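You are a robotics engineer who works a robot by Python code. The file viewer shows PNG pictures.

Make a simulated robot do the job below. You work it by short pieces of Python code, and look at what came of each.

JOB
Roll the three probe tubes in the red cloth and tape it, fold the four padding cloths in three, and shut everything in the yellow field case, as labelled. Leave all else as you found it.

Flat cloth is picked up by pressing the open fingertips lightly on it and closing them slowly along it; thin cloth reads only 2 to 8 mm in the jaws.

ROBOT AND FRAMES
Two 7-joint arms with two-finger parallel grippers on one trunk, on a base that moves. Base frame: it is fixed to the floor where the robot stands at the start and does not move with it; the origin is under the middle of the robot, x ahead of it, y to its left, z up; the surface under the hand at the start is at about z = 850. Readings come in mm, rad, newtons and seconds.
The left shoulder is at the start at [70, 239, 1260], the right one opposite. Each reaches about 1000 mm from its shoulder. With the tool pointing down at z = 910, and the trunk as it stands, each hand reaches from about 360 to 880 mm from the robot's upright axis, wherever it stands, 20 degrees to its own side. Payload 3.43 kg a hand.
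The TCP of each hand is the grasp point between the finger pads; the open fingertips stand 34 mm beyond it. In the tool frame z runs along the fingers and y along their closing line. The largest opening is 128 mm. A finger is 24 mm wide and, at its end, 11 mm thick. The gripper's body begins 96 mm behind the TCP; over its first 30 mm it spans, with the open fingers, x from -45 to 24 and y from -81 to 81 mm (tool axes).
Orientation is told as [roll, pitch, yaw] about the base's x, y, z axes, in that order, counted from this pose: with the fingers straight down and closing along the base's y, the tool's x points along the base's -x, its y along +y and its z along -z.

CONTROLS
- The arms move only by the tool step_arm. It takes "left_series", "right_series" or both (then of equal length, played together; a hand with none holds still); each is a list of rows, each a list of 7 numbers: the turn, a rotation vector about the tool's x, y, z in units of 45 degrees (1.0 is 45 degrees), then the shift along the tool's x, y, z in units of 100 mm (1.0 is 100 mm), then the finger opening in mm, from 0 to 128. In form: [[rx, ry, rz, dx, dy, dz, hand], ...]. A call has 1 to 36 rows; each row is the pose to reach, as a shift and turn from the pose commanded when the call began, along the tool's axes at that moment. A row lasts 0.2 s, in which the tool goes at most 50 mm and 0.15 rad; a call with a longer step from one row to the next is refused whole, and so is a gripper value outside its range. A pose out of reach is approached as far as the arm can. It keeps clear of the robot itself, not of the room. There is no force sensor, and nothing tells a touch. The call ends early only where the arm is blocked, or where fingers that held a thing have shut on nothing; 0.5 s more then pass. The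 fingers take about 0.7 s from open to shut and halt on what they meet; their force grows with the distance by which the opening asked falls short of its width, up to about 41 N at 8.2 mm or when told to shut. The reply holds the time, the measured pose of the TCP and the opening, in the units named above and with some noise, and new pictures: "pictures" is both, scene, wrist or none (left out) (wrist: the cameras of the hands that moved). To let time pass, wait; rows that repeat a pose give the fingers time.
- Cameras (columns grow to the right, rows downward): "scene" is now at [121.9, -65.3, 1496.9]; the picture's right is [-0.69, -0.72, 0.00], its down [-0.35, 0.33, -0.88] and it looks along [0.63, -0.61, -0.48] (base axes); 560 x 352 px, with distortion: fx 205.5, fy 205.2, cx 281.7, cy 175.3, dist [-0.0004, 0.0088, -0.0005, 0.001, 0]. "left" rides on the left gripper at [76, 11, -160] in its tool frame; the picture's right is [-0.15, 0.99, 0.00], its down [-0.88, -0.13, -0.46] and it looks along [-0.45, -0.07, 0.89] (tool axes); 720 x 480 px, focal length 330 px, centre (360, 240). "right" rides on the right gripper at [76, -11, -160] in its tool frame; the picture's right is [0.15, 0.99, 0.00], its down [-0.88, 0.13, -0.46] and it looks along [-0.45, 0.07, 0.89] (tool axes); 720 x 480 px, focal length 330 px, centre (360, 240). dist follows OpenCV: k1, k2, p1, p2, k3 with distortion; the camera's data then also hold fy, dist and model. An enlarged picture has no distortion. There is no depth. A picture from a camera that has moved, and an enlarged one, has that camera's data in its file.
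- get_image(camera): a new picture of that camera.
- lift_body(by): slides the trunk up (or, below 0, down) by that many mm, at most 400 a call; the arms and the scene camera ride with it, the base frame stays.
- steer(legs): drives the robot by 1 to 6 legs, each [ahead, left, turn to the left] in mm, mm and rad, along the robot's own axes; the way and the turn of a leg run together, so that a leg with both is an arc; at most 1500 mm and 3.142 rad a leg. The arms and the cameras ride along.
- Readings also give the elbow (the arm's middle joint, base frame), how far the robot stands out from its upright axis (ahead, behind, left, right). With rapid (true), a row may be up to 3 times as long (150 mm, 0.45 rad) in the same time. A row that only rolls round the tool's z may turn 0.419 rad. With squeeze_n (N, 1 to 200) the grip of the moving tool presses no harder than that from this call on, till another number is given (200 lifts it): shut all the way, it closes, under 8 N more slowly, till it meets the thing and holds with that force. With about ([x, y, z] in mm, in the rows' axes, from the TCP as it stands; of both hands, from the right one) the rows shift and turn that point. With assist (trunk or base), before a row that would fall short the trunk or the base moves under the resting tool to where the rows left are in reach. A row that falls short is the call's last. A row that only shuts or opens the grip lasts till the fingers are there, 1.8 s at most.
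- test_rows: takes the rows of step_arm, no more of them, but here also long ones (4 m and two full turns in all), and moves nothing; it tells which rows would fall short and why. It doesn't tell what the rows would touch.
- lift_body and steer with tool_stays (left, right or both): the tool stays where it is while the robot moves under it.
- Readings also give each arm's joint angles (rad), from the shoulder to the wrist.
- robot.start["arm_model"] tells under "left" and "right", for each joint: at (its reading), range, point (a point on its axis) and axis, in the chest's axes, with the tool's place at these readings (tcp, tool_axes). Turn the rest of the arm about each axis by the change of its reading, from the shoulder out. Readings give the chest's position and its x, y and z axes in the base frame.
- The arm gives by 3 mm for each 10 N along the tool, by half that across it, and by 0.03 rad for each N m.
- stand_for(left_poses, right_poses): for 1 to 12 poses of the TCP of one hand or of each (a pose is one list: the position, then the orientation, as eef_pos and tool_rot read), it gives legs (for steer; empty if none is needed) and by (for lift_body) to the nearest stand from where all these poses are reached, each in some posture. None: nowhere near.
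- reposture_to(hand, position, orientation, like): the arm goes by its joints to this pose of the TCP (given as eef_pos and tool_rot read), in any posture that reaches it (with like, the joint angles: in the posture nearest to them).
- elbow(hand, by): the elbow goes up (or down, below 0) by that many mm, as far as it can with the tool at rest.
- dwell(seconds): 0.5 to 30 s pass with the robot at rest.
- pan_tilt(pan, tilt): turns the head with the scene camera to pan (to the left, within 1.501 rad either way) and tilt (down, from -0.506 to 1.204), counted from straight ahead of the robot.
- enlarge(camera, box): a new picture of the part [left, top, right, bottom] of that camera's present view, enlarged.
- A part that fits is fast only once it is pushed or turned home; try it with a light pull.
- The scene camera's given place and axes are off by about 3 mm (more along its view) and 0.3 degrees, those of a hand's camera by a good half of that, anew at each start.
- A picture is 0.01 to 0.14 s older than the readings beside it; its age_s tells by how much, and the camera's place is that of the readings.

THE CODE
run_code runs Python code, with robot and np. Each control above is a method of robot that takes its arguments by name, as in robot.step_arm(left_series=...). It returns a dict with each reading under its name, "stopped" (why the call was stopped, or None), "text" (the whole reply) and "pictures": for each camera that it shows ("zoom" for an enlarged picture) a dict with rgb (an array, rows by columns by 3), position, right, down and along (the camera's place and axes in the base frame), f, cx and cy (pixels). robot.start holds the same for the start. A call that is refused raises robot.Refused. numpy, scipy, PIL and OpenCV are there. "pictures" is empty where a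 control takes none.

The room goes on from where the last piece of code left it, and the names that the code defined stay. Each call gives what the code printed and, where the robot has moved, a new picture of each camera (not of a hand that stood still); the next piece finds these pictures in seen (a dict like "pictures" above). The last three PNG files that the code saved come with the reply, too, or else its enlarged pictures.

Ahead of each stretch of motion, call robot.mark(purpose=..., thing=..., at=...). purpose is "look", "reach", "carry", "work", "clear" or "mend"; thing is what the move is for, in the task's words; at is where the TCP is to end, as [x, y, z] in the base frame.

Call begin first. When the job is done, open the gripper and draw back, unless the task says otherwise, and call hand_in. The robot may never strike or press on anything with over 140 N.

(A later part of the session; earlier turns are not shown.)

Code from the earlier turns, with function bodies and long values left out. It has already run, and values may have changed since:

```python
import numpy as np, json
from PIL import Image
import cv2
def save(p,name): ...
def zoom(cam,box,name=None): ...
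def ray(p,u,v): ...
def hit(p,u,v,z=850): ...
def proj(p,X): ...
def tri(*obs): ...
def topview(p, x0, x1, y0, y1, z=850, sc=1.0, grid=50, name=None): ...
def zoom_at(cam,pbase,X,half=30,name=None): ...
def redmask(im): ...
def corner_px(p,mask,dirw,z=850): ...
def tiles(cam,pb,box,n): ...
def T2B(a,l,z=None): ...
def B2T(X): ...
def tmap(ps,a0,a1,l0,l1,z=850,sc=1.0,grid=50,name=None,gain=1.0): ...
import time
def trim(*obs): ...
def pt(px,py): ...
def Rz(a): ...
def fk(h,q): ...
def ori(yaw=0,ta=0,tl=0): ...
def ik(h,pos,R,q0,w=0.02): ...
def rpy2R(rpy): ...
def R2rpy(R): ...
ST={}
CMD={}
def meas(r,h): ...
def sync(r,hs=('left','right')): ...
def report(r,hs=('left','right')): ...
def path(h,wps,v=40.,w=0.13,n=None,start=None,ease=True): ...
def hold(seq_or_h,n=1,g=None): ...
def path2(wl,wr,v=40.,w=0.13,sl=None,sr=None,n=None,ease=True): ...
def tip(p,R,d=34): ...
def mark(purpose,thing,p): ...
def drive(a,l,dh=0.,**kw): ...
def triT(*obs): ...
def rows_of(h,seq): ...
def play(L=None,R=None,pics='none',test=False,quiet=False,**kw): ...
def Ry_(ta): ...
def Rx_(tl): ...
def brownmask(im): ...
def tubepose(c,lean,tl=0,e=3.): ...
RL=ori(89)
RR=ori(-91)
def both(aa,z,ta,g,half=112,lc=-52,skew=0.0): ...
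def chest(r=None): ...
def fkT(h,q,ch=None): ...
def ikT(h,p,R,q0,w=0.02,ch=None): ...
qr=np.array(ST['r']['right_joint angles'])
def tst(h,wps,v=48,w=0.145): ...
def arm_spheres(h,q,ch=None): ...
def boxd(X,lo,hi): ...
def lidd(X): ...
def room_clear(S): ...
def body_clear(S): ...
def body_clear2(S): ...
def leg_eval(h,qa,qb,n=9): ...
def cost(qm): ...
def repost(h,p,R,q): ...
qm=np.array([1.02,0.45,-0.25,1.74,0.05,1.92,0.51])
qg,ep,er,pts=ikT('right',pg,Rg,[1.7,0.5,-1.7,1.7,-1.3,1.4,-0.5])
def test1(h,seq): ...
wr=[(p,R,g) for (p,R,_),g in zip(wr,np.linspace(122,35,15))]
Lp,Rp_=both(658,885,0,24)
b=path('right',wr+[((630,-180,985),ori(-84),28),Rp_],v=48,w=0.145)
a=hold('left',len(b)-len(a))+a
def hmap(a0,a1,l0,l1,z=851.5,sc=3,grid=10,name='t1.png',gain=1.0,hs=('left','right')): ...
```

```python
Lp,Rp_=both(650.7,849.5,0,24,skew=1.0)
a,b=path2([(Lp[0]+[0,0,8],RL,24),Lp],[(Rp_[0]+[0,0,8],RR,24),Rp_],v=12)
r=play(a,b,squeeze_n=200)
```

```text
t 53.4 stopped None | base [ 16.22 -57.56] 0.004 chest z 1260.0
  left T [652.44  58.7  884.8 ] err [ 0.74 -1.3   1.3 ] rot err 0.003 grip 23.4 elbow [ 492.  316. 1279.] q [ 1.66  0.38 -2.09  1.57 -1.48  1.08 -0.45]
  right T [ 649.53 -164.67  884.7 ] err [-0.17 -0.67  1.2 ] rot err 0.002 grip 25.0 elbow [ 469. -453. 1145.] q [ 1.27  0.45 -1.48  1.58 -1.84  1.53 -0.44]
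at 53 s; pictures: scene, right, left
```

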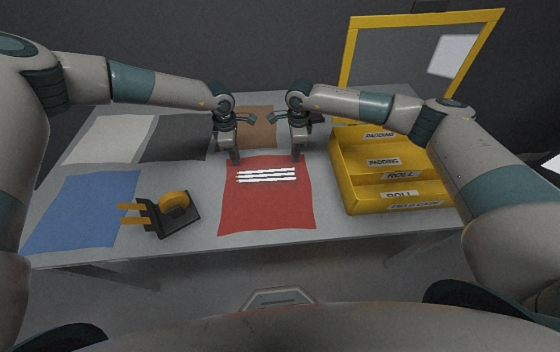

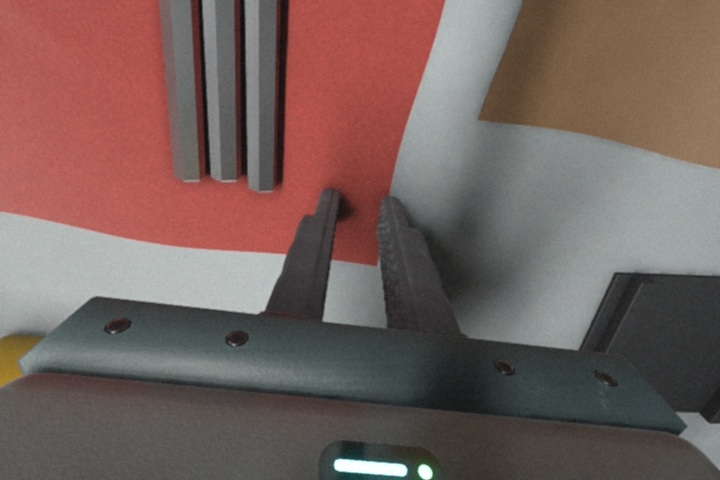

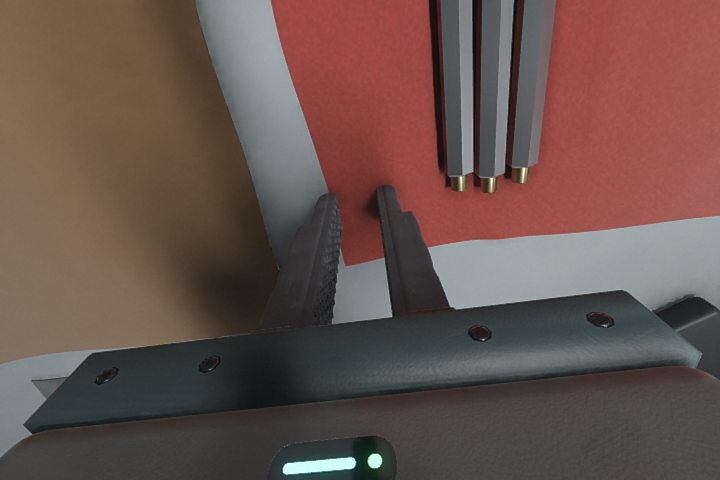

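```python
A=[];B=[]
for g in (24,20,16,12,8,4,0,0):
    Lp,Rp_=both(650.7-(24-max(g,3))/2,848.0,0,g,skew=1.0); A.append(Lp); B.append(Rp_)
t0=time.time(); r=play(A,B); print(time.time()-t0)
def closeups(box=(270,140,450,260),gam=0.75,name='z1.png',hs=('left','right')):
    ims=[zoom(h,list(box))['rgb'] for h in hs]
    Image.fromarray((255*(np.hstack(ims)/255.)**gam).astype(np.uint8)).save(name)
closeups()
```

```text
t 55.7 stopped None | base [ 16.22 -57.56] 0.004 chest z 1260.2
  left T [642.97  57.98 884.8 ] err [ 1.77 -2.02  2.8 ] rot err 0.004 grip 1.6 elbow [ 492.  317. 1284.] q [ 1.67  0.38 -2.11  1.6  -1.49  1.06 -0.41]
  right T [ 639.76 -164.34  884.6 ] err [ 0.56 -0.34  2.6 ] rot err 0.004 grip 1.6 elbow [ 467. -459. 1144.] q [ 1.26  0.47 -1.48  1.61 -1.85  1.53 -0.41]
7.235395193099976
at 56 s; pictures: scene, right, left, z1.png
```

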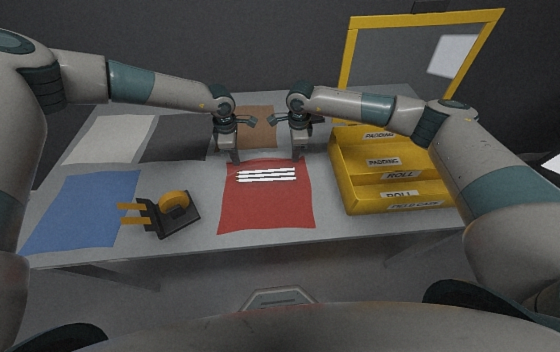

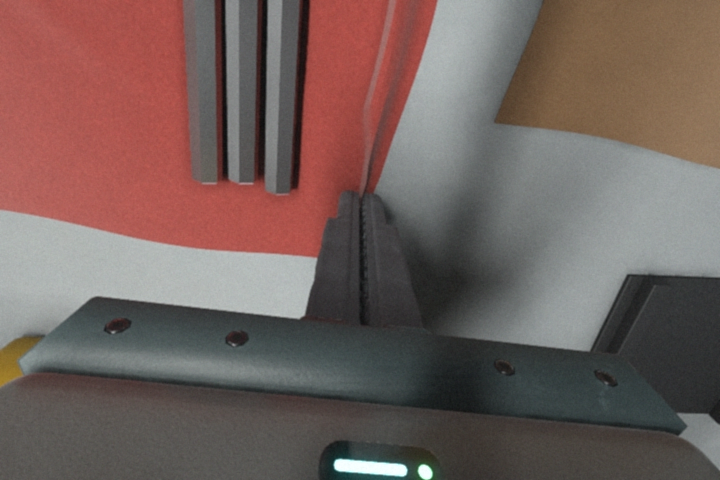

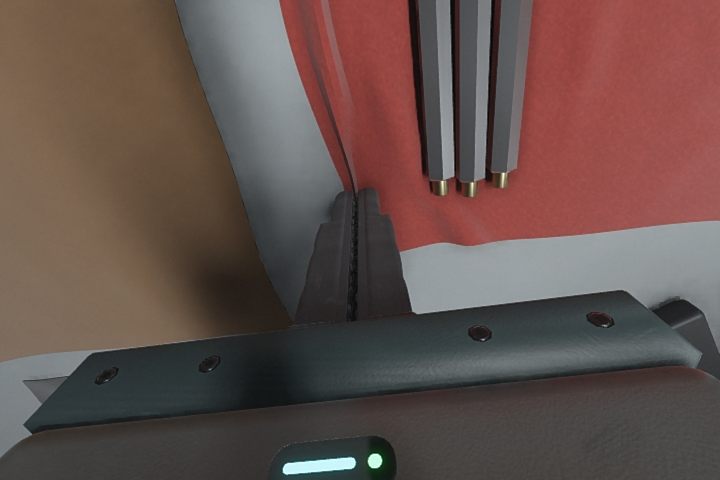

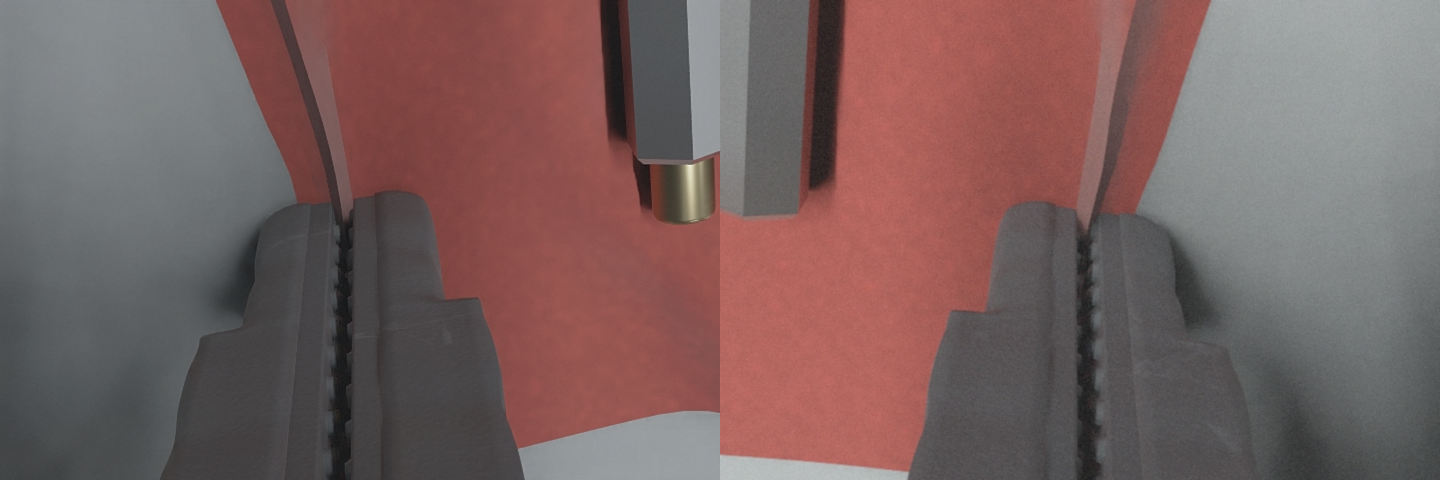

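```python
mark('work','red cloth flap over the tubes',both(560,878,35,0)[0][0])
W=[both(639,858,2,0,skew=1),both(626,880,10,0,skew=1),both(602,890,20,0,skew=1),both(580,884,30,0,skew=1),both(562,878,36,0,skew=1)]
a,b=path2([w[0] for w in W],[w[1] for w in W],v=14,w=0.08)
t0=time.time(); r=play(a,b); print(time.time()-t0)
def szoom(c,half=30,name='z2.png',gam=0.75):
    p=robot.get_image(camera='scene')['pictures']['scene']
    q=zoom_at('scene',p,T2B(*c),half=half)
    im=cv2.resize(q['rgb'],None,fx=1.6,fy=1.6,interpolation=cv2.INTER_CUBIC)
    Image.fromarray((255*(im/255.)**gam).astype(np.uint8)).save(name); return q
szoom((570,-52,865),half=36);
```

```text
t 58.8 stopped None | base [ 16.22 -57.56] 0.004 chest z 1259.6
  left T [543.44  59.11 905.9 ] err [ 0.43 -0.89  0.39] rot err 0.003 grip 1.6 elbow [ 484.  340. 1268.] q [ 1.64  0.43 -2.22  2.32 -2.57  1.39  0.57]
  right T [ 540.73 -164.21  906.8 ] err [-0.29 -0.21  1.29] rot err 0.006 grip 1.6 elbow [ 434. -500. 1112.] q [ 1.18  0.58 -1.66  2.32 -2.64  1.69  0.18]
8.798723936080933
at 59 s; pictures: scene, right, left, z2.png
```

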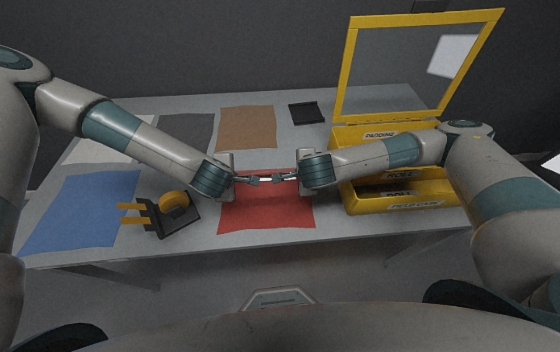

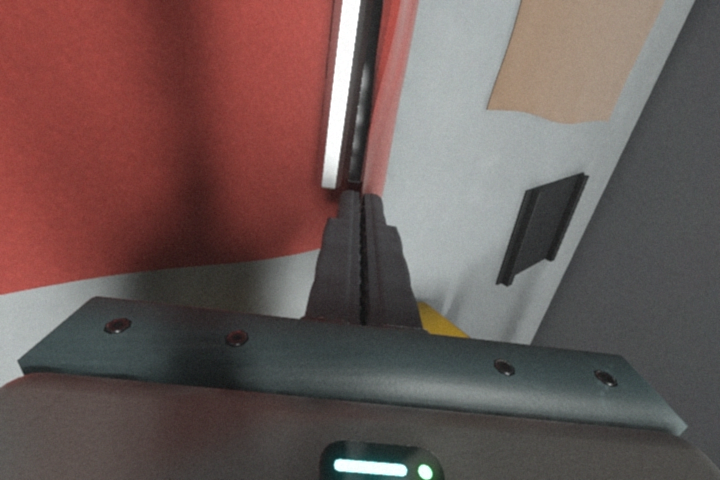

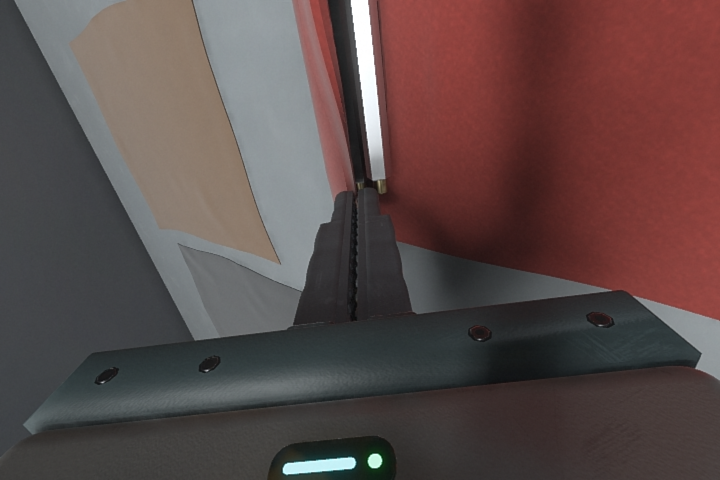

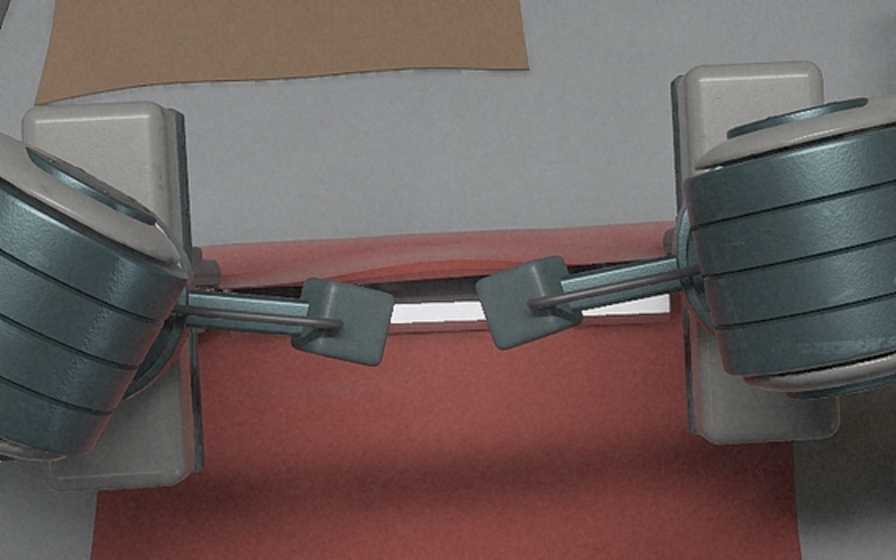

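```python
ps=hmap(500,640,-220,120,z=858.5,sc=3.5)
closeups(box=(270,60,450,240),gam=0.7)
```

```text
at 59 s; pictures: t1.png, z1.png
```

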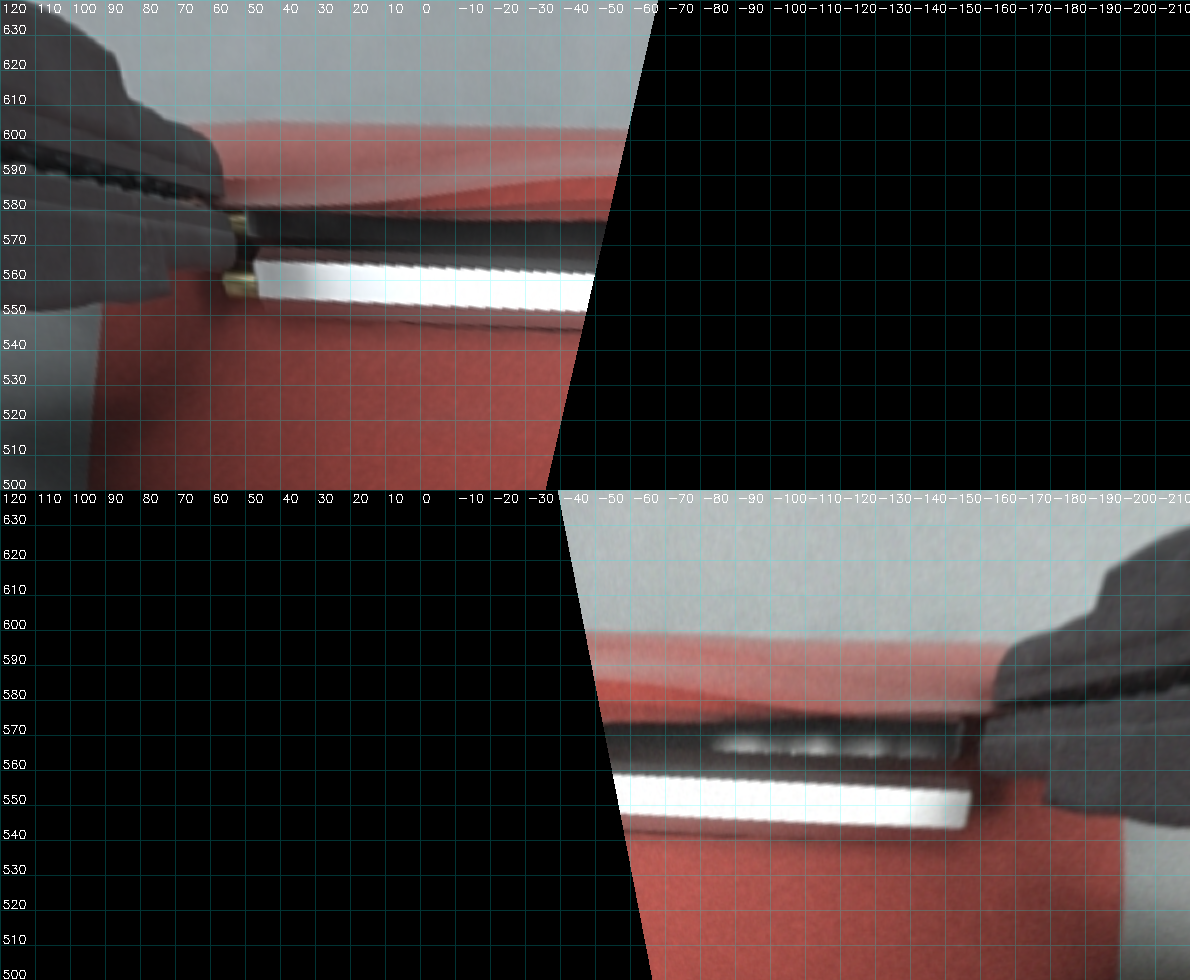

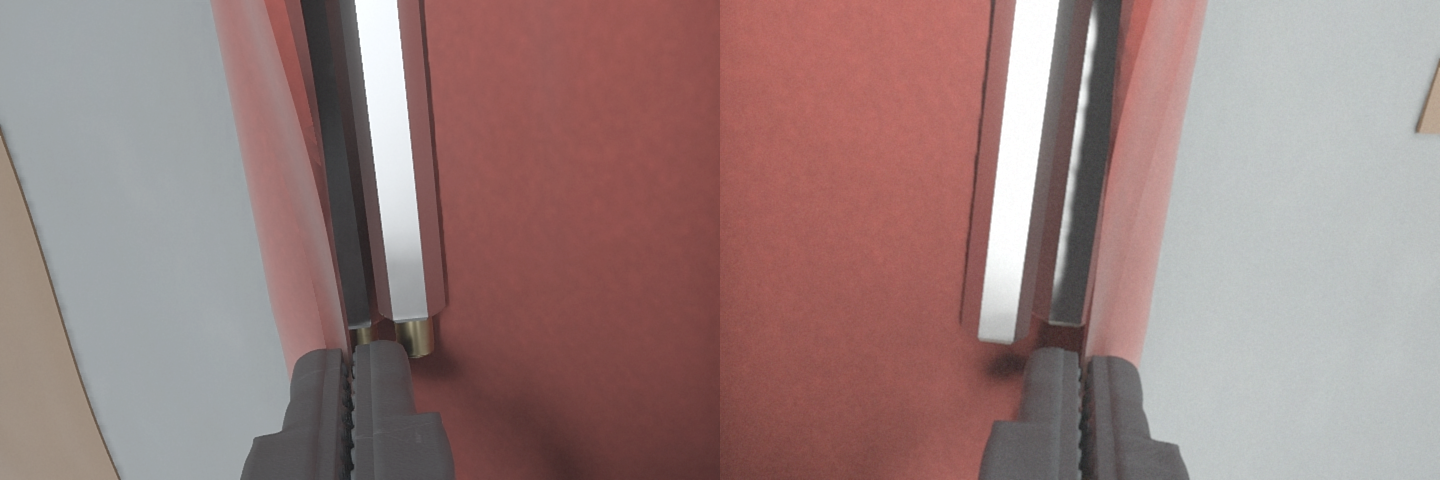

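```python
W=[both(551,875,37,0,skew=2),both(540,873,38,0,skew=3)]
a,b=path2([w[0] for w in W],[w[1] for w in W],v=6,w=0.08)
r=play(a,b)
ps=hmap(490,630,-220,120,z=858.5,sc=3.5)
closeups(box=(270,60,450,240),gam=0.7)
szoom((500,-52,865),half=50);
```

```text
t 60.3 stopped None | base [ 16.22 -57.56] 0.004 chest z 1259.6
  left T [523.24  58.85 899.6 ] err [ 1.17 -1.15 -0.19] rot err 0.007 grip 1.6 elbow [ 487.  334. 1250.] q [ 1.6   0.41 -2.23  2.37 -2.63  1.48  0.63]
  right T [ 515.95 -164.11  900.4 ] err [-0.12 -0.11  0.61] rot err 0.005 grip 1.6 elbow [ 430. -496. 1096.] q [ 1.14  0.56 -1.7   2.38 -2.74  1.76  0.22]
at 60 s; pictures: scene, right, left, t1.png, z1.png, z2.png
```

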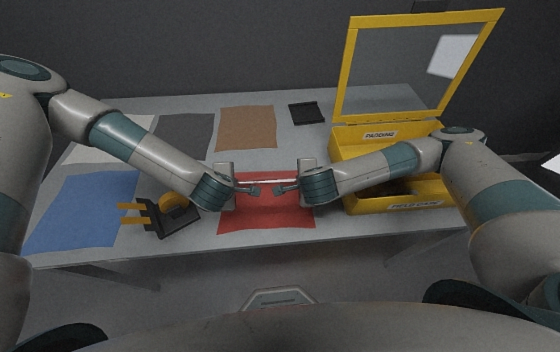

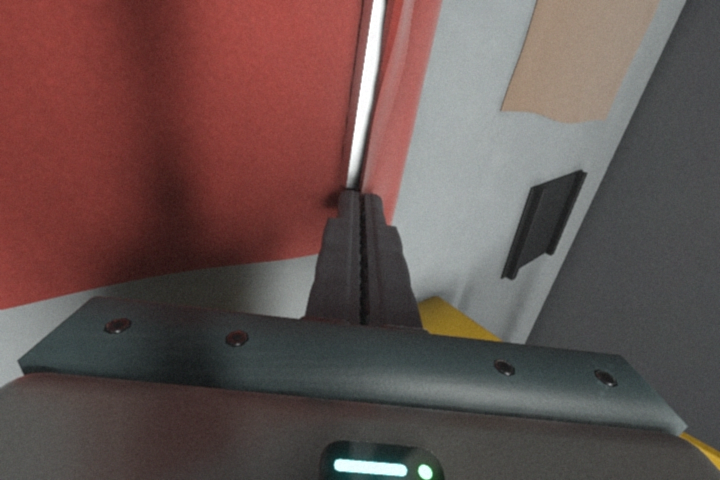

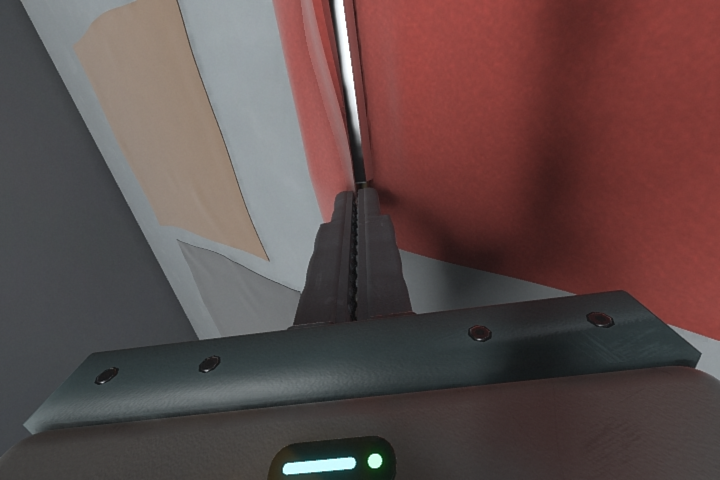

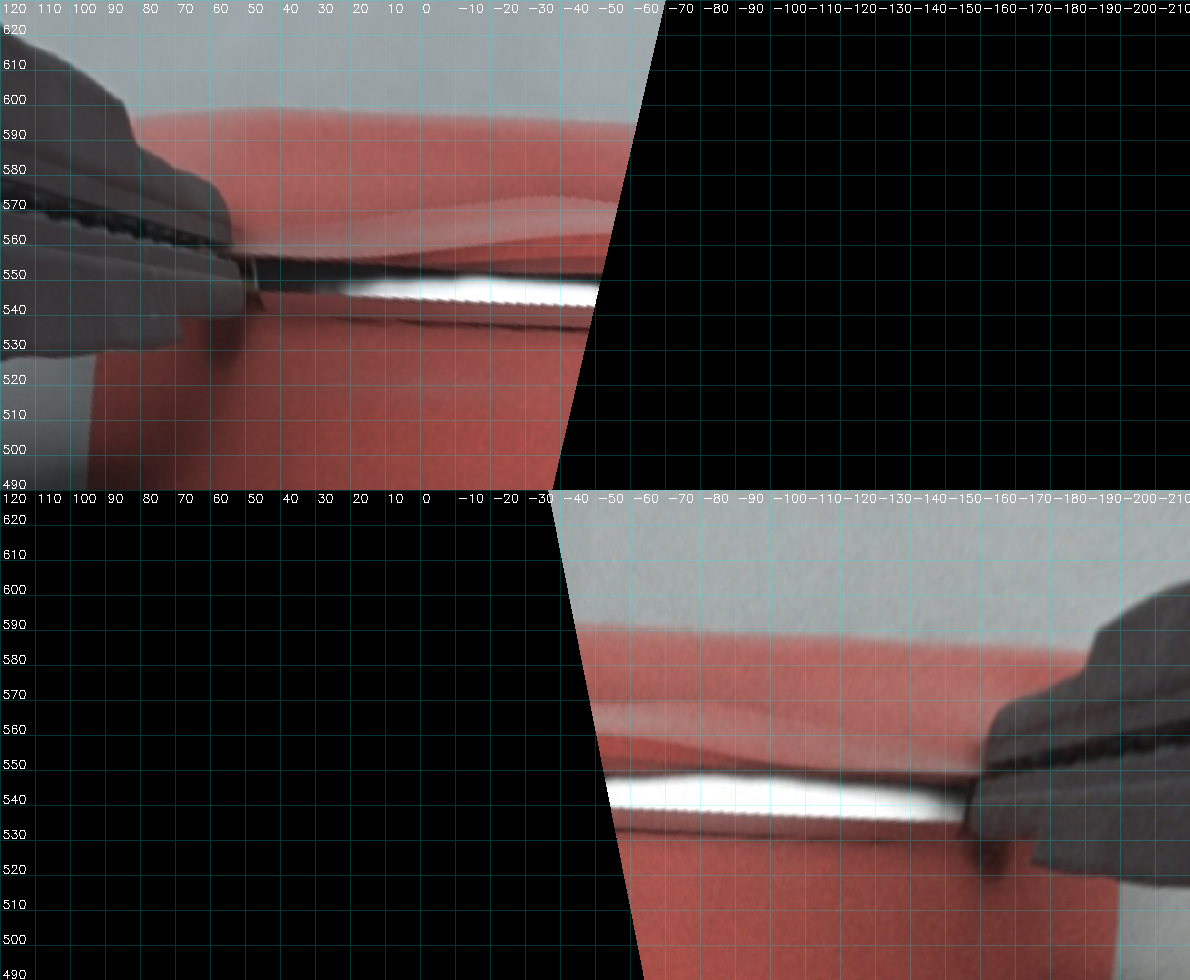

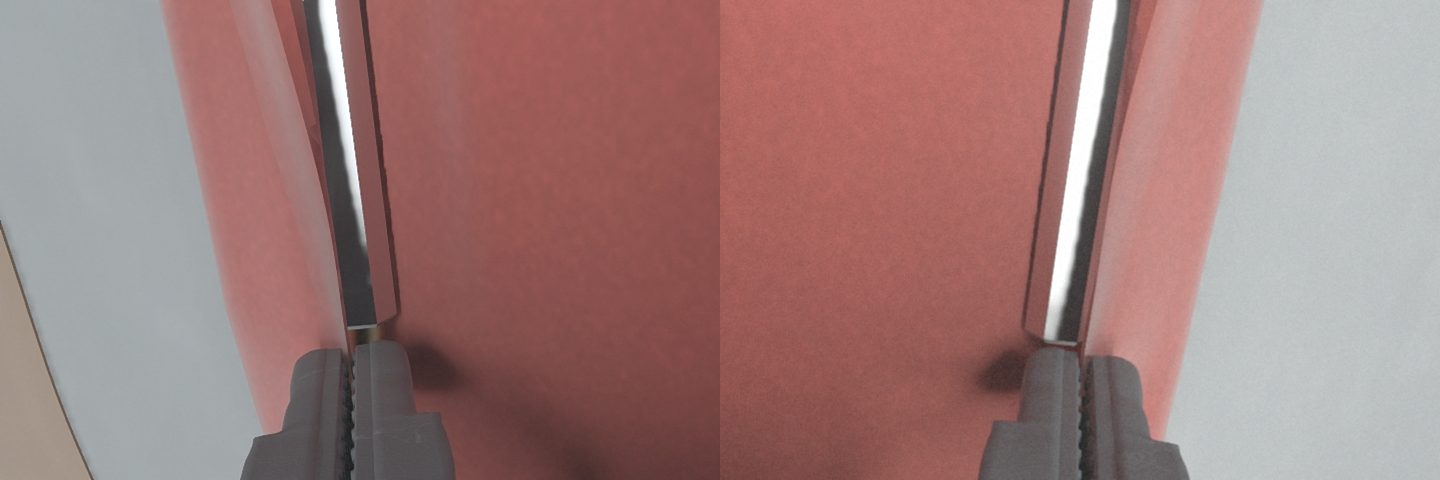

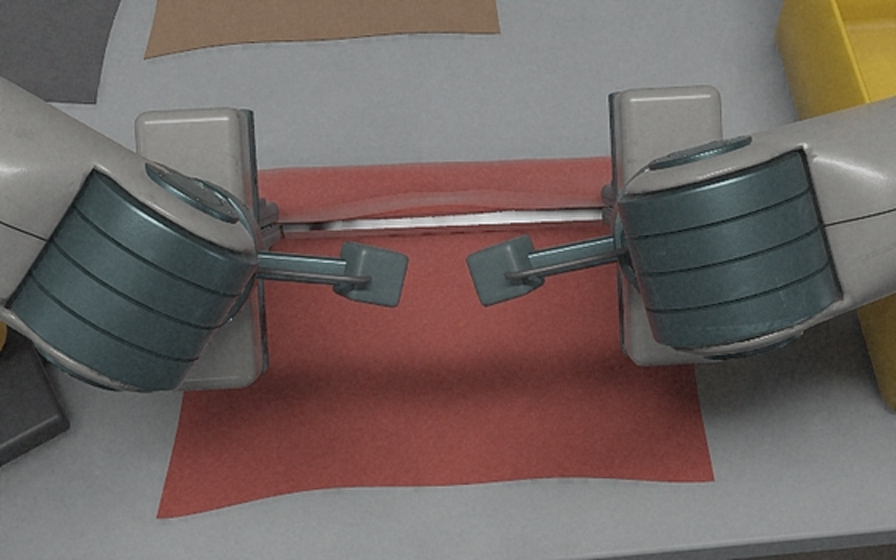

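```python
W=[both(532,872,37,0,skew=3.5),both(527,868,36,0,skew=4)]
a,b=path2([w[0] for w in W],[w[1] for w in W],v=6,w=0.08)
def shift(w,d,g=None): return (w[0]+np.array(d,float),w[1],w[2] if g is None else g)
up=np.array([np.cos(np.radians(36)),0,np.sin(np.radians(36))])
for g in (12,24,32):
    a.append(shift(W[-1][0],up*g*0.35,g)); b.append(shift(W[-1][1],up*g*0.35,g))
r=play(a,b)
closeups(box=(270,60,450,240),gam=0.7)
```

```text
t 61.9 stopped None | base [ 16.22 -57.56] 0.004 chest z 1260.7
  left T [520.44  59.2  901.5 ] err [ 0.36 -0.8  -0.59] rot err 0.006 grip 31.7 elbow [ 487.  334. 1257.] q [ 1.61  0.42 -2.23  2.37 -2.6   1.46  0.62]
  right T [ 511.32 -164.29  902.5 ] err [-0.76 -0.29  0.41] rot err 0.004 grip 31.7 elbow [ 431. -496. 1099.] q [ 1.14  0.56 -1.69  2.39 -2.69  1.76  0.22]
at 62 s; pictures: scene, right, left, z1.png
```

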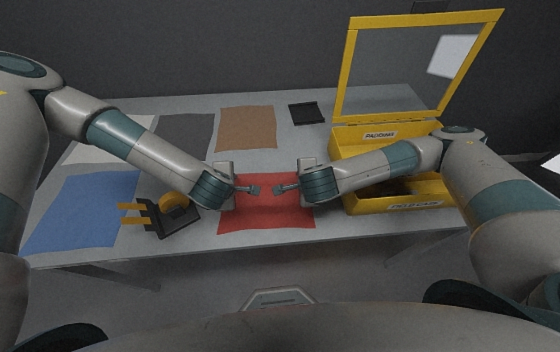

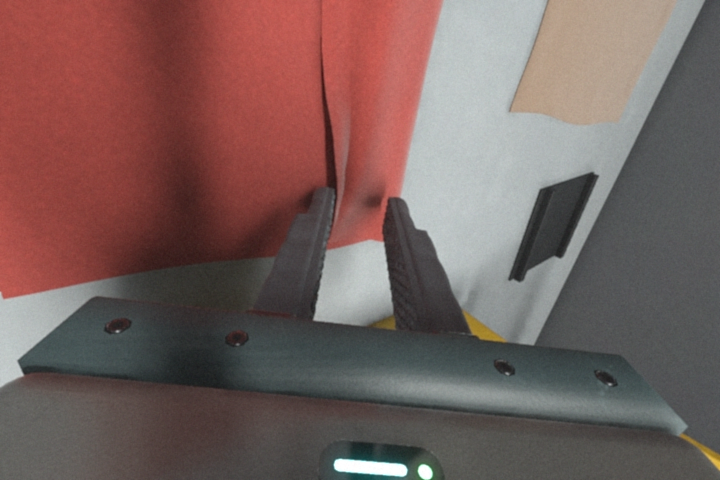

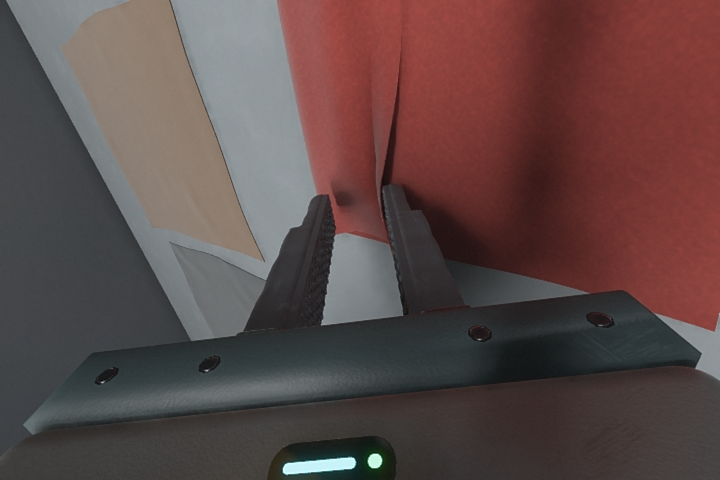

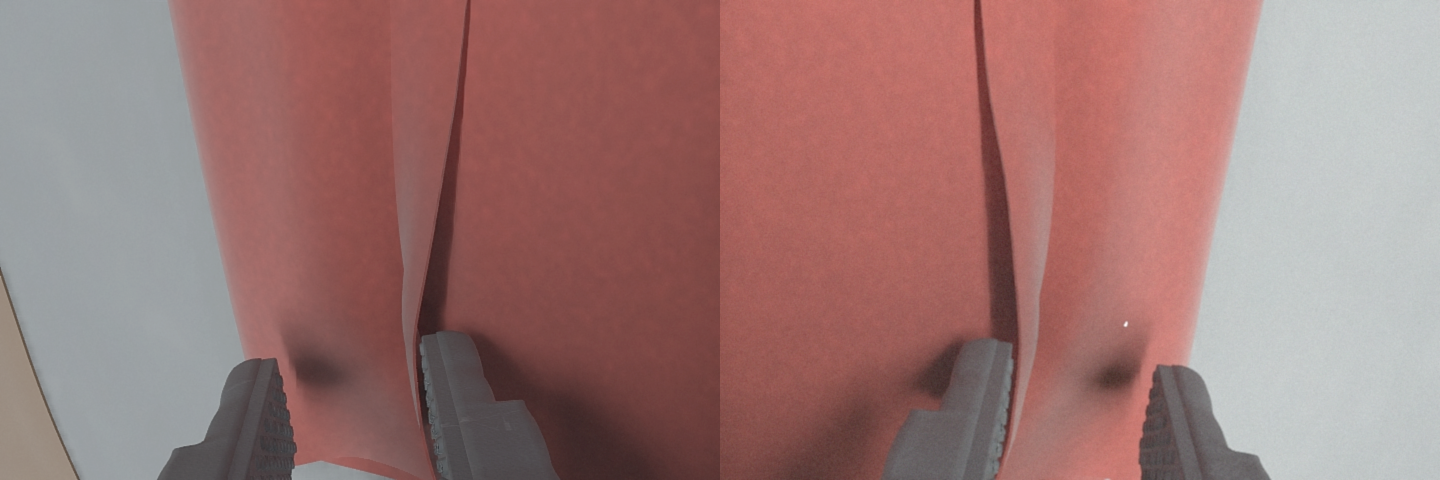

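```python
mark('clear','red cloth',CMD['left'][0]+[0,0,60])
zl=CMD['left'][1][:,2]
a,b=path2([(CMD['left'][0]-zl*22+[-4,0,0],None,34),(tip((530,50,915),Ry_(18)@RL),Ry_(18)@RL,55)],
          [(CMD['right'][0]-zl*22+[-4,0,0],None,34),(tip((535,-195,935),Ry_(15)@RR),Ry_(15)@RR,55)],v=25,w=0.1)
r=play(a,b)
szoom((500,-52,865),half=50);
def rollpose(h,c,ta,g,e=6.,yaw=0.,lean=0.):
    R=Rz(np.radians(yaw))@Ry_(ta)@Rx_(-lean if h=='left' else lean)@(ori(90) if h=='left' else ori(-90))
    return (tip(np.array(c,float)+e*R[:,2],R),R,g)
import re
for D,H in ((542,0),(600,0),(600,80),(560,80),(560,140)):
    for h,dl in (('left',45),('right',-45)):
        c=(16+D,-57+dl+(200 if False else 0),885+H)
        out=[]
        for sgn in (1,-1):
            tas=[0]+[sgn*x for x in range(20,85,5)]
            other='right' if h=='left' else 'left'
            op=(CMD[other][0]+[0,(-250 if other=='right' else 250),150],CMD[other][1],50)
            t=robot.test_rows(**{h+'_series':rows_of(h,[CMD[h]]+[rollpose(h,c,ta,50) for ta in tas]),other+'_series':rows_of(other,[op]*(len(tas)+1))})['text']
            m=re.search(h+r' hand would fall short: row (\d+).*?\(row \d+: (.*?);',t)
            out.append((tas[int(m.group(1))-2],m.group(2)[:28]) if m else 'all')
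        print(D,H,h,out)
```

```text
t 64.8 stopped None | base [ 16.22 -57.56] 0.004 chest z 1258.2
  left T [519.55  49.17 946.7 ] err [ 0.06 -0.83 -0.64] rot err 0.003 grip 56.0 elbow [ 476.  349. 1327.] q [ 1.78  0.46 -2.11  2.27 -2.04  1.2   0.33]
  right T [ 525.41 -195.83  969.4 ] err [-0.79 -0.83  1.56] rot err 0.005 grip 55.7 elbow [ 436. -533. 1179.] q [ 1.34  0.67 -1.48  2.27 -2.01  1.65  0.02]
542 0 left [(75, 'joint 3, 5, 6 at its end (1 '), (-65, 'joint 3, 6 at its end (1 is ')]
542 0 right [(75, 'joint 3, 5, 6 at its end (1 '), (-65, 'joint 3, 6 at its end (1 is ')]
600 0 left [(75, 'joint 3, 5 at its end (1 is '), (-50, 'joint 6 at its end (1 is at ')]
600 0 right [(75, 'joint 3, 5 at its end (1 is '), (-50, 'joint 6 at its end (1 is at ')]
600 80 left ['all', (-55, 'joint 3, 6 at its end (1 is ')]
600 80 right ['all', (-55, 'joint 3, 6 at its end (1 is ')]
560 80 left [(80, 'joint 3, 6 at its end (1 is '), (-65, 'joint 3, 6 at its end (1 is ')]
560 80 right [(80, 'joint 3, 6 at its end (1 is '), (-65, 'joint 3, 6 at its end (1 is ')]
560 140 left ['all', (-60, 'joint 6 at its end (1 is at ')]
560 140 right ['all', (-65, 'joint 3, 6 at its end (1 is ')]
at 65 s; pictures: scene, right, left, z2.png
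```

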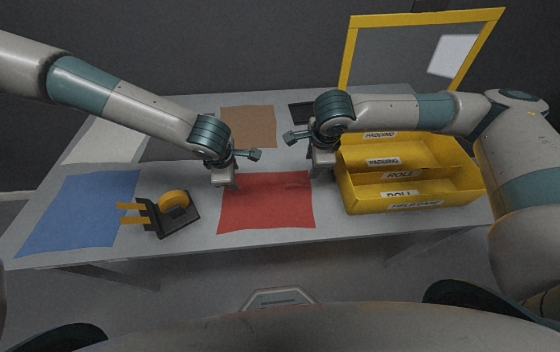

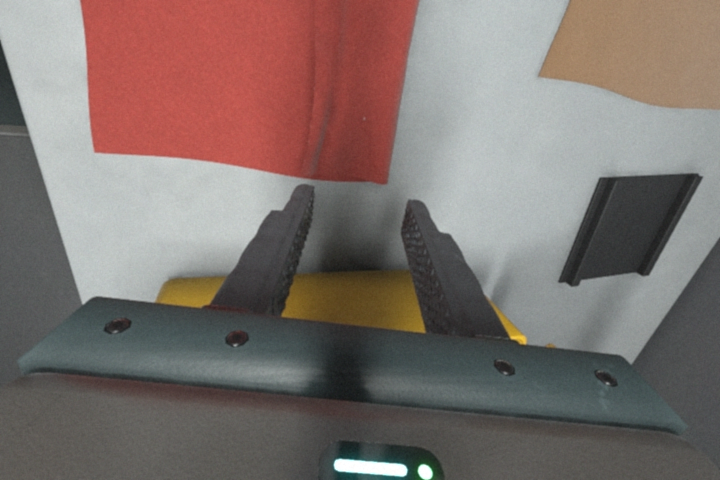

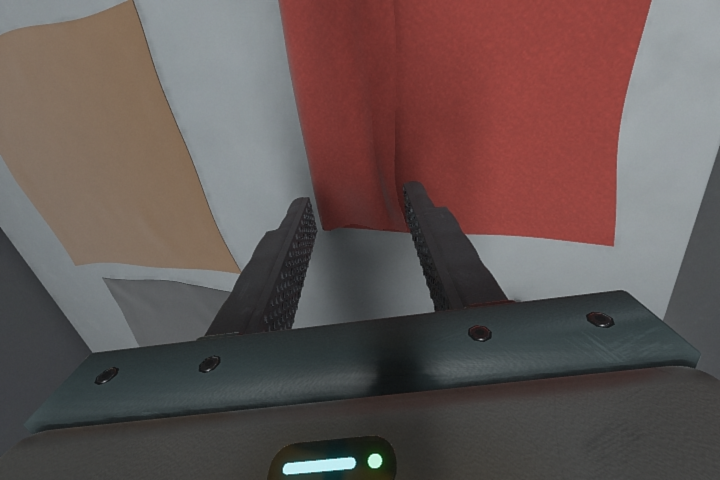

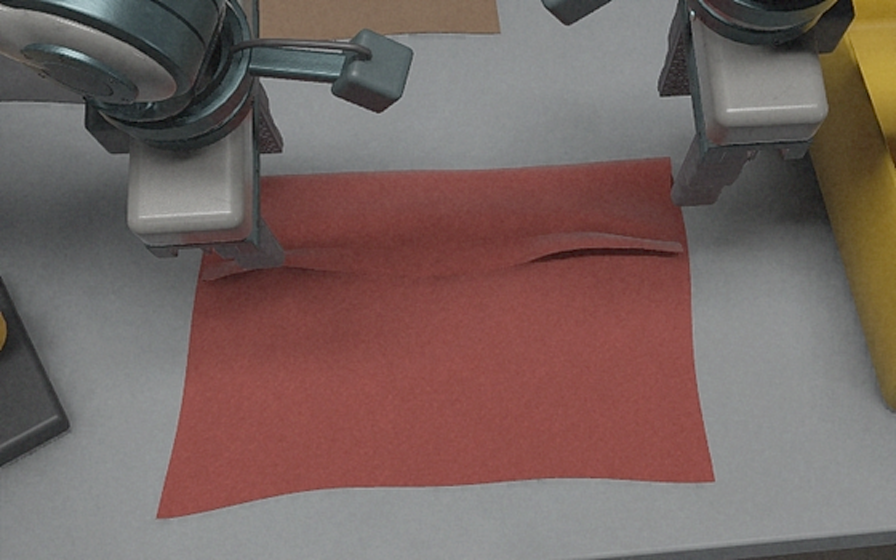

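```python
ps=hmap(480,610,-220,120,z=858.5,sc=3.5,gain=1.15)
p=robot.get_image(camera='scene')['pictures']['scene']; q=zoom_at('scene',p,T2B(480,-52,855),half=50)
tmap(q,340,620,-220,120,z=852,sc=3,grid=20,name='t2.png',gain=1.7);
```

```text
at 65 s; pictures: t1.png, t2.png
```

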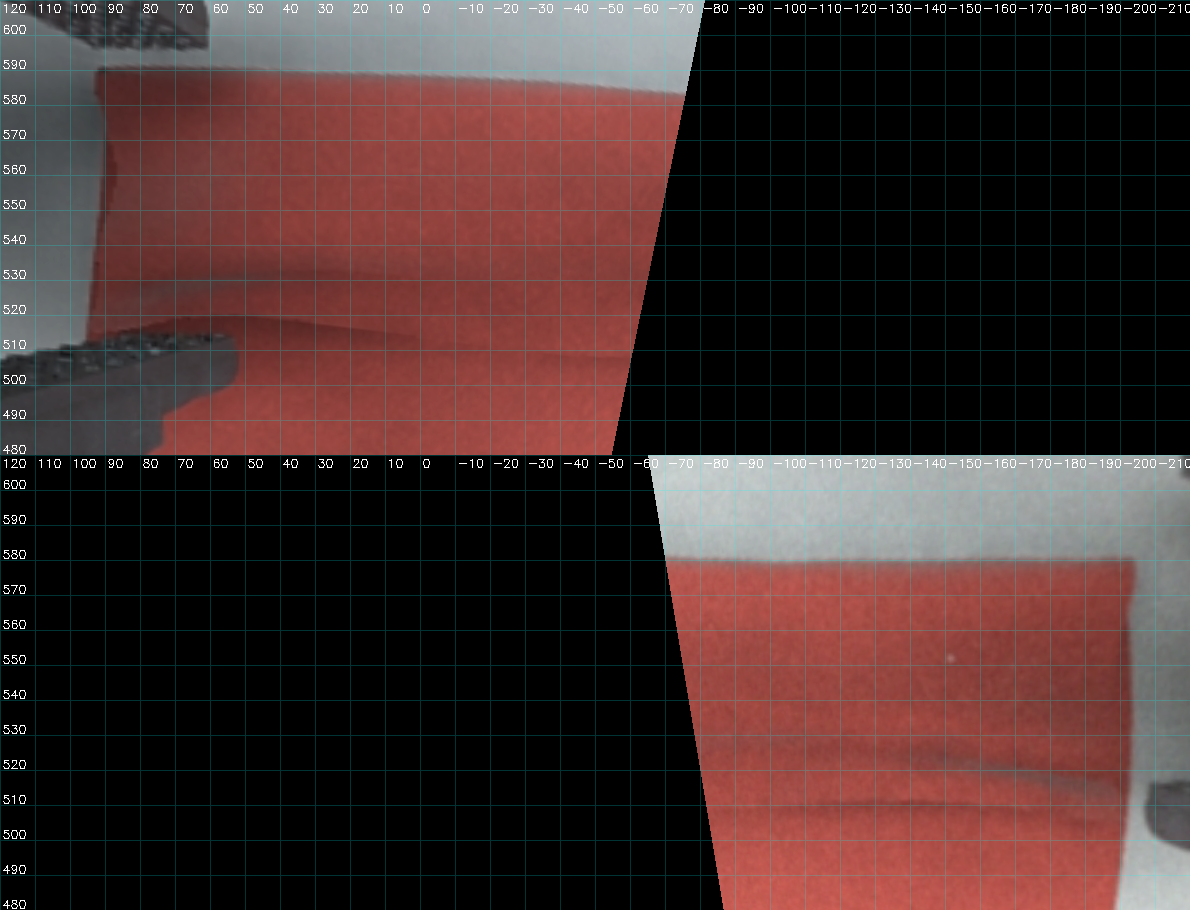

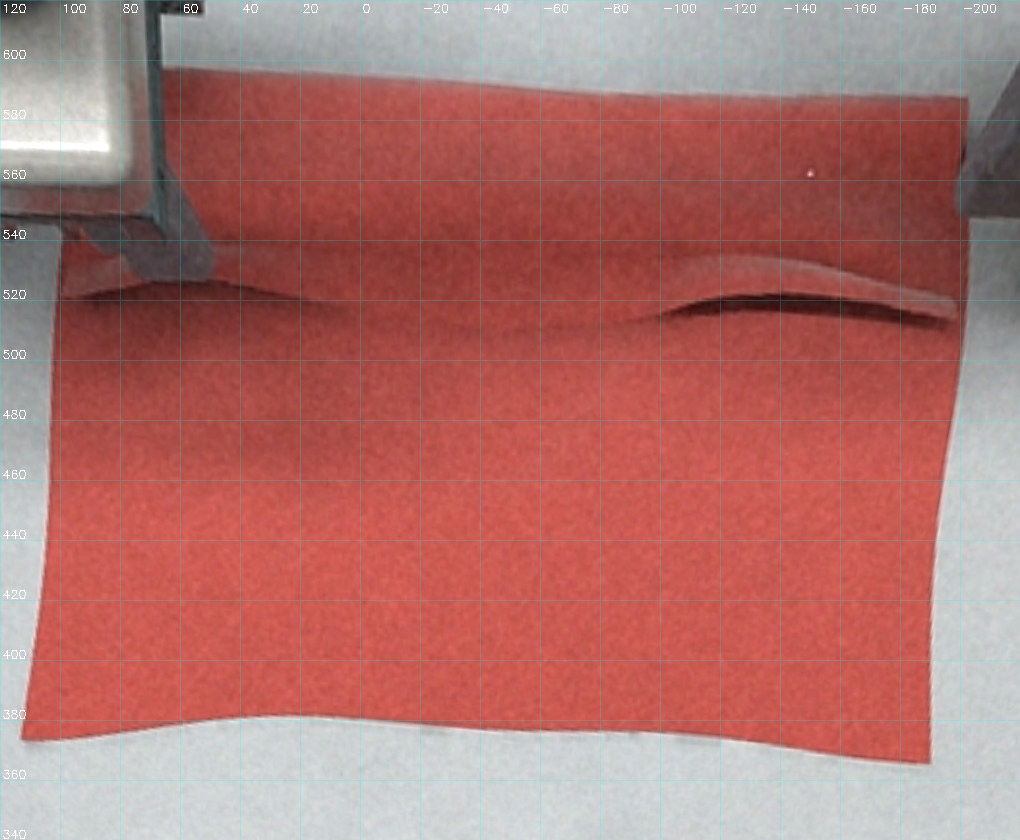

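```python
YAW=-2.
def gpose(far,g,z=853.,l=-42): 
    R=ori(90+YAW); return (tip((far-g/2,l,z),R),R,g)
mark('reach','bundle of tubes in the red cloth',gpose(589,72)[0])
pre_r=rollpose('right',(600,-190,965),-40,54,e=0,yaw=YAW)
a,b=path2([gpose(586,70,900,-20),gpose(589,72,872),gpose(589,72)],[pre_r],v=30,w=0.12)
for far,g in ((584,60),(582,52),(581,46),(580,40),(579,34)): a.append(gpose(far,g))
p_,R_,_=gpose(579,36); a+=[(p_,R_,0.)]*2
play(a,b,test=True)
q,ep,er,pts=ikT('right',pre_r[0],pre_r[1],ST['r']['right_joint angles']); print(q,ep,room_clear(arm_spheres('right',q)[0]))
```

```text
16 rows: every row is in reach
[ 1.43  0.31 -1.54  1.03 -1.17  1.99 -0.72] 0.052619091598262266 5.254628053927441
at 65 s; pictures: scene
```

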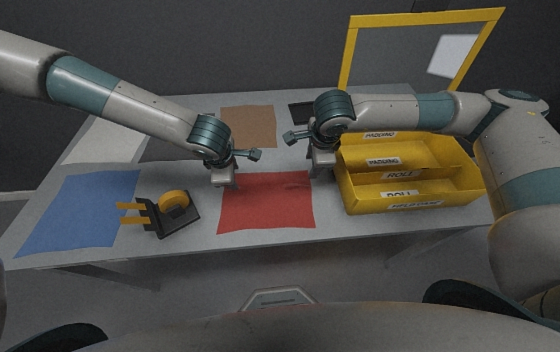

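```python
pre_r=rollpose('right',(535,-212,950),-5,54,e=0,yaw=YAW)
a,b=path2([gpose(586,70,900,-20),gpose(589,72,872),gpose(589,72)],[pre_r],v=25,w=0.12)
for far,g in ((584,60),(582,52),(581,46),(580,40),(579,34)): a.append(gpose(far,g))
p_,R_,_=gpose(579,36); a+=[(p_,R_,0.)]*2
t=play(a,b,test=True)
if 'every row' in t['text']:
    r=play(a,b,squeeze_n=18)
    szoom((550,-52,865),half=40);
```

```text
13 rows: every row is in reach
t 67.7 stopped None | base [ 16.22 -57.56] 0.004 chest z 1258.5
  left T [560.98 -42.79 886.9 ] err [-0.02 -0.79 -0.1 ] rot err 0.006 grip 46.1 elbow [ 507.  256. 1275.] q [ 1.64  0.23 -2.04  1.77 -1.59  1.12 -0.09]
  right T [ 538.09 -212.91  984.7 ] err [ 0.13 -0.8   0.83] rot err 0.005 grip 55.7 elbow [ 440. -532. 1193.] q [ 1.37  0.66 -1.41  2.   -1.61  1.68 -0.2 ]
at 68 s; pictures: scene, right, left, z2.png
```

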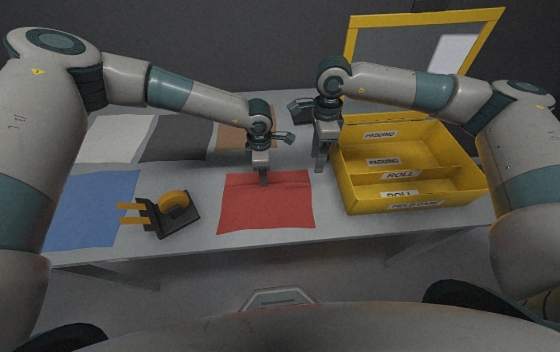

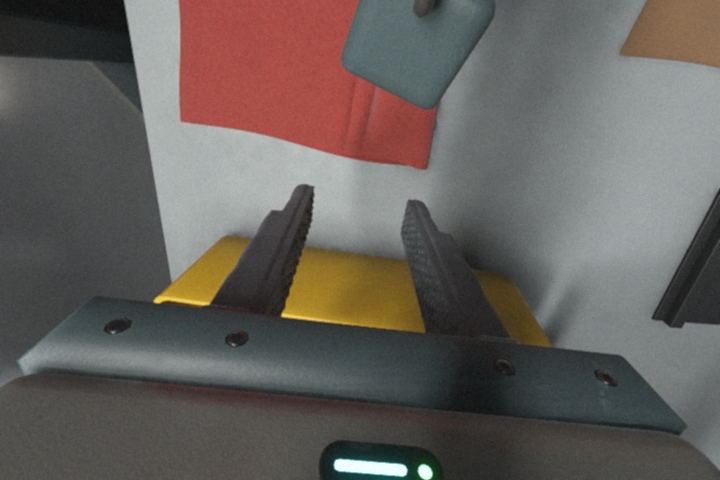

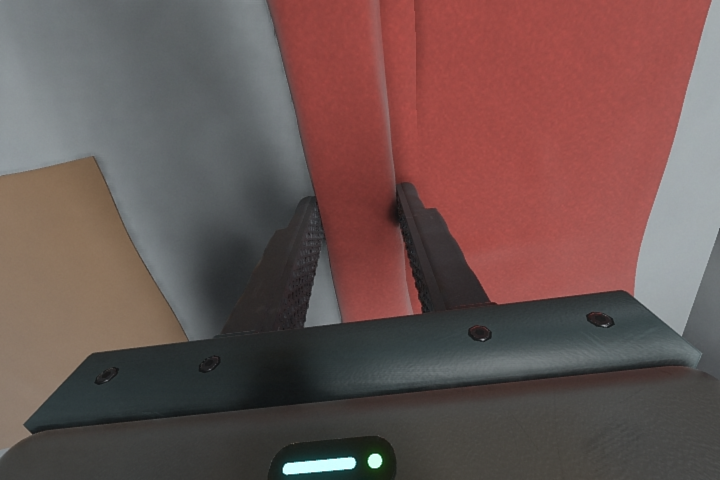

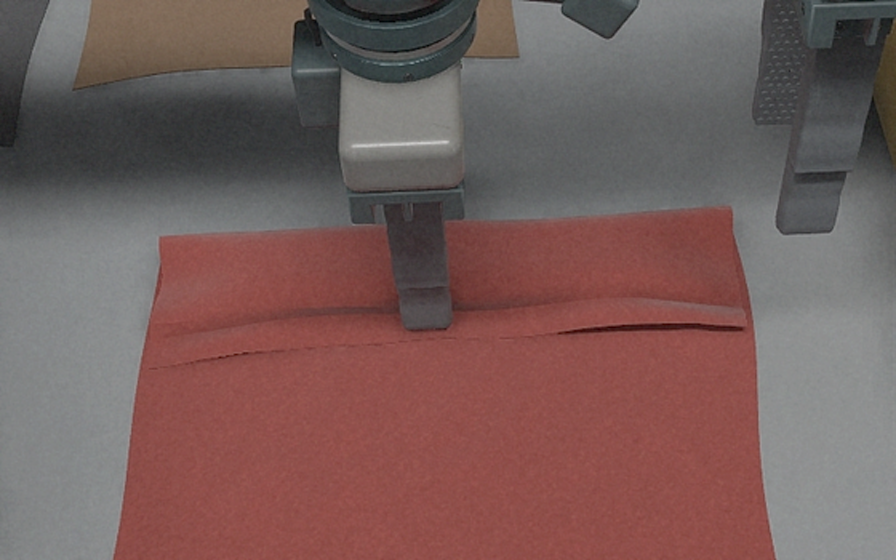

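```python
mark('work','bundle of tubes in the red cloth',CMD['left'][0])
r=play(L=hold('left',3,g=0),squeeze_n=45)
closeups(box=(240,60,480,300),gam=0.7)
```

```text
STOPPED t: 68.8
left_eef_pos: [527.3, -195.7, 891.5]
left_tool_rot: [0.003, -0.005, 1.257]
left_gripper_width: 17.0
left_joint angles: [1.651, 0.234, -2.039, 1.768, -1.581, 1.122, -0.093]
left_elbow: [558.0, 107.0, 1278.0]
right_eef_pos: [458.7, -352.4, 984.5]
right_tool_rot: [-0.087, 0.005, -1.883]
right_gripper_width: 55.7
right_joint angles: [1.372, 0.66, -1.41, 1.995, -1.614, 1.682, -0.206]
right_elbow: [277.0, -631.0, 1193.0]
left joints allow a turn about the tool's z of: [2.793, -2.967]
trunk travel left (down, up): [-739.0, 201.0]
robot x, y, heading: [-0.3, -59.8, -0.274]
stands out: [610.0, 300.0, 380.0, 550.0]
chest position: [3.6, -60.8, 1258.5]
chest axes: [[0.9628, -0.2701, -0.0036], [0.2701, 0.9628, 0.0007], [0.0033, -0.0016, 1.0]]
head pan, tilt: [-0.099, 0.949]
stopped in row 2 (left hand): the held thing left the tool; the commanded pose is now the measured one
t 68.8 stopped stopped in row 2 (left hand): the held thing left the tool; the commanded pose is now the measured one | base [ 16.12 -57.59] 0.004 chest z 1258.5
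  left T [560.76 -43.48 891.5 ] err [-0.24 -1.48  4.5 ] rot err 0.006 grip 17.0 elbow [ 507.  256. 1278.] q [ 1.65  0.23 -2.04  1.77 -1.58  1.12 -0.09]
at 69 s; pictures: scene, left, z1.png
```

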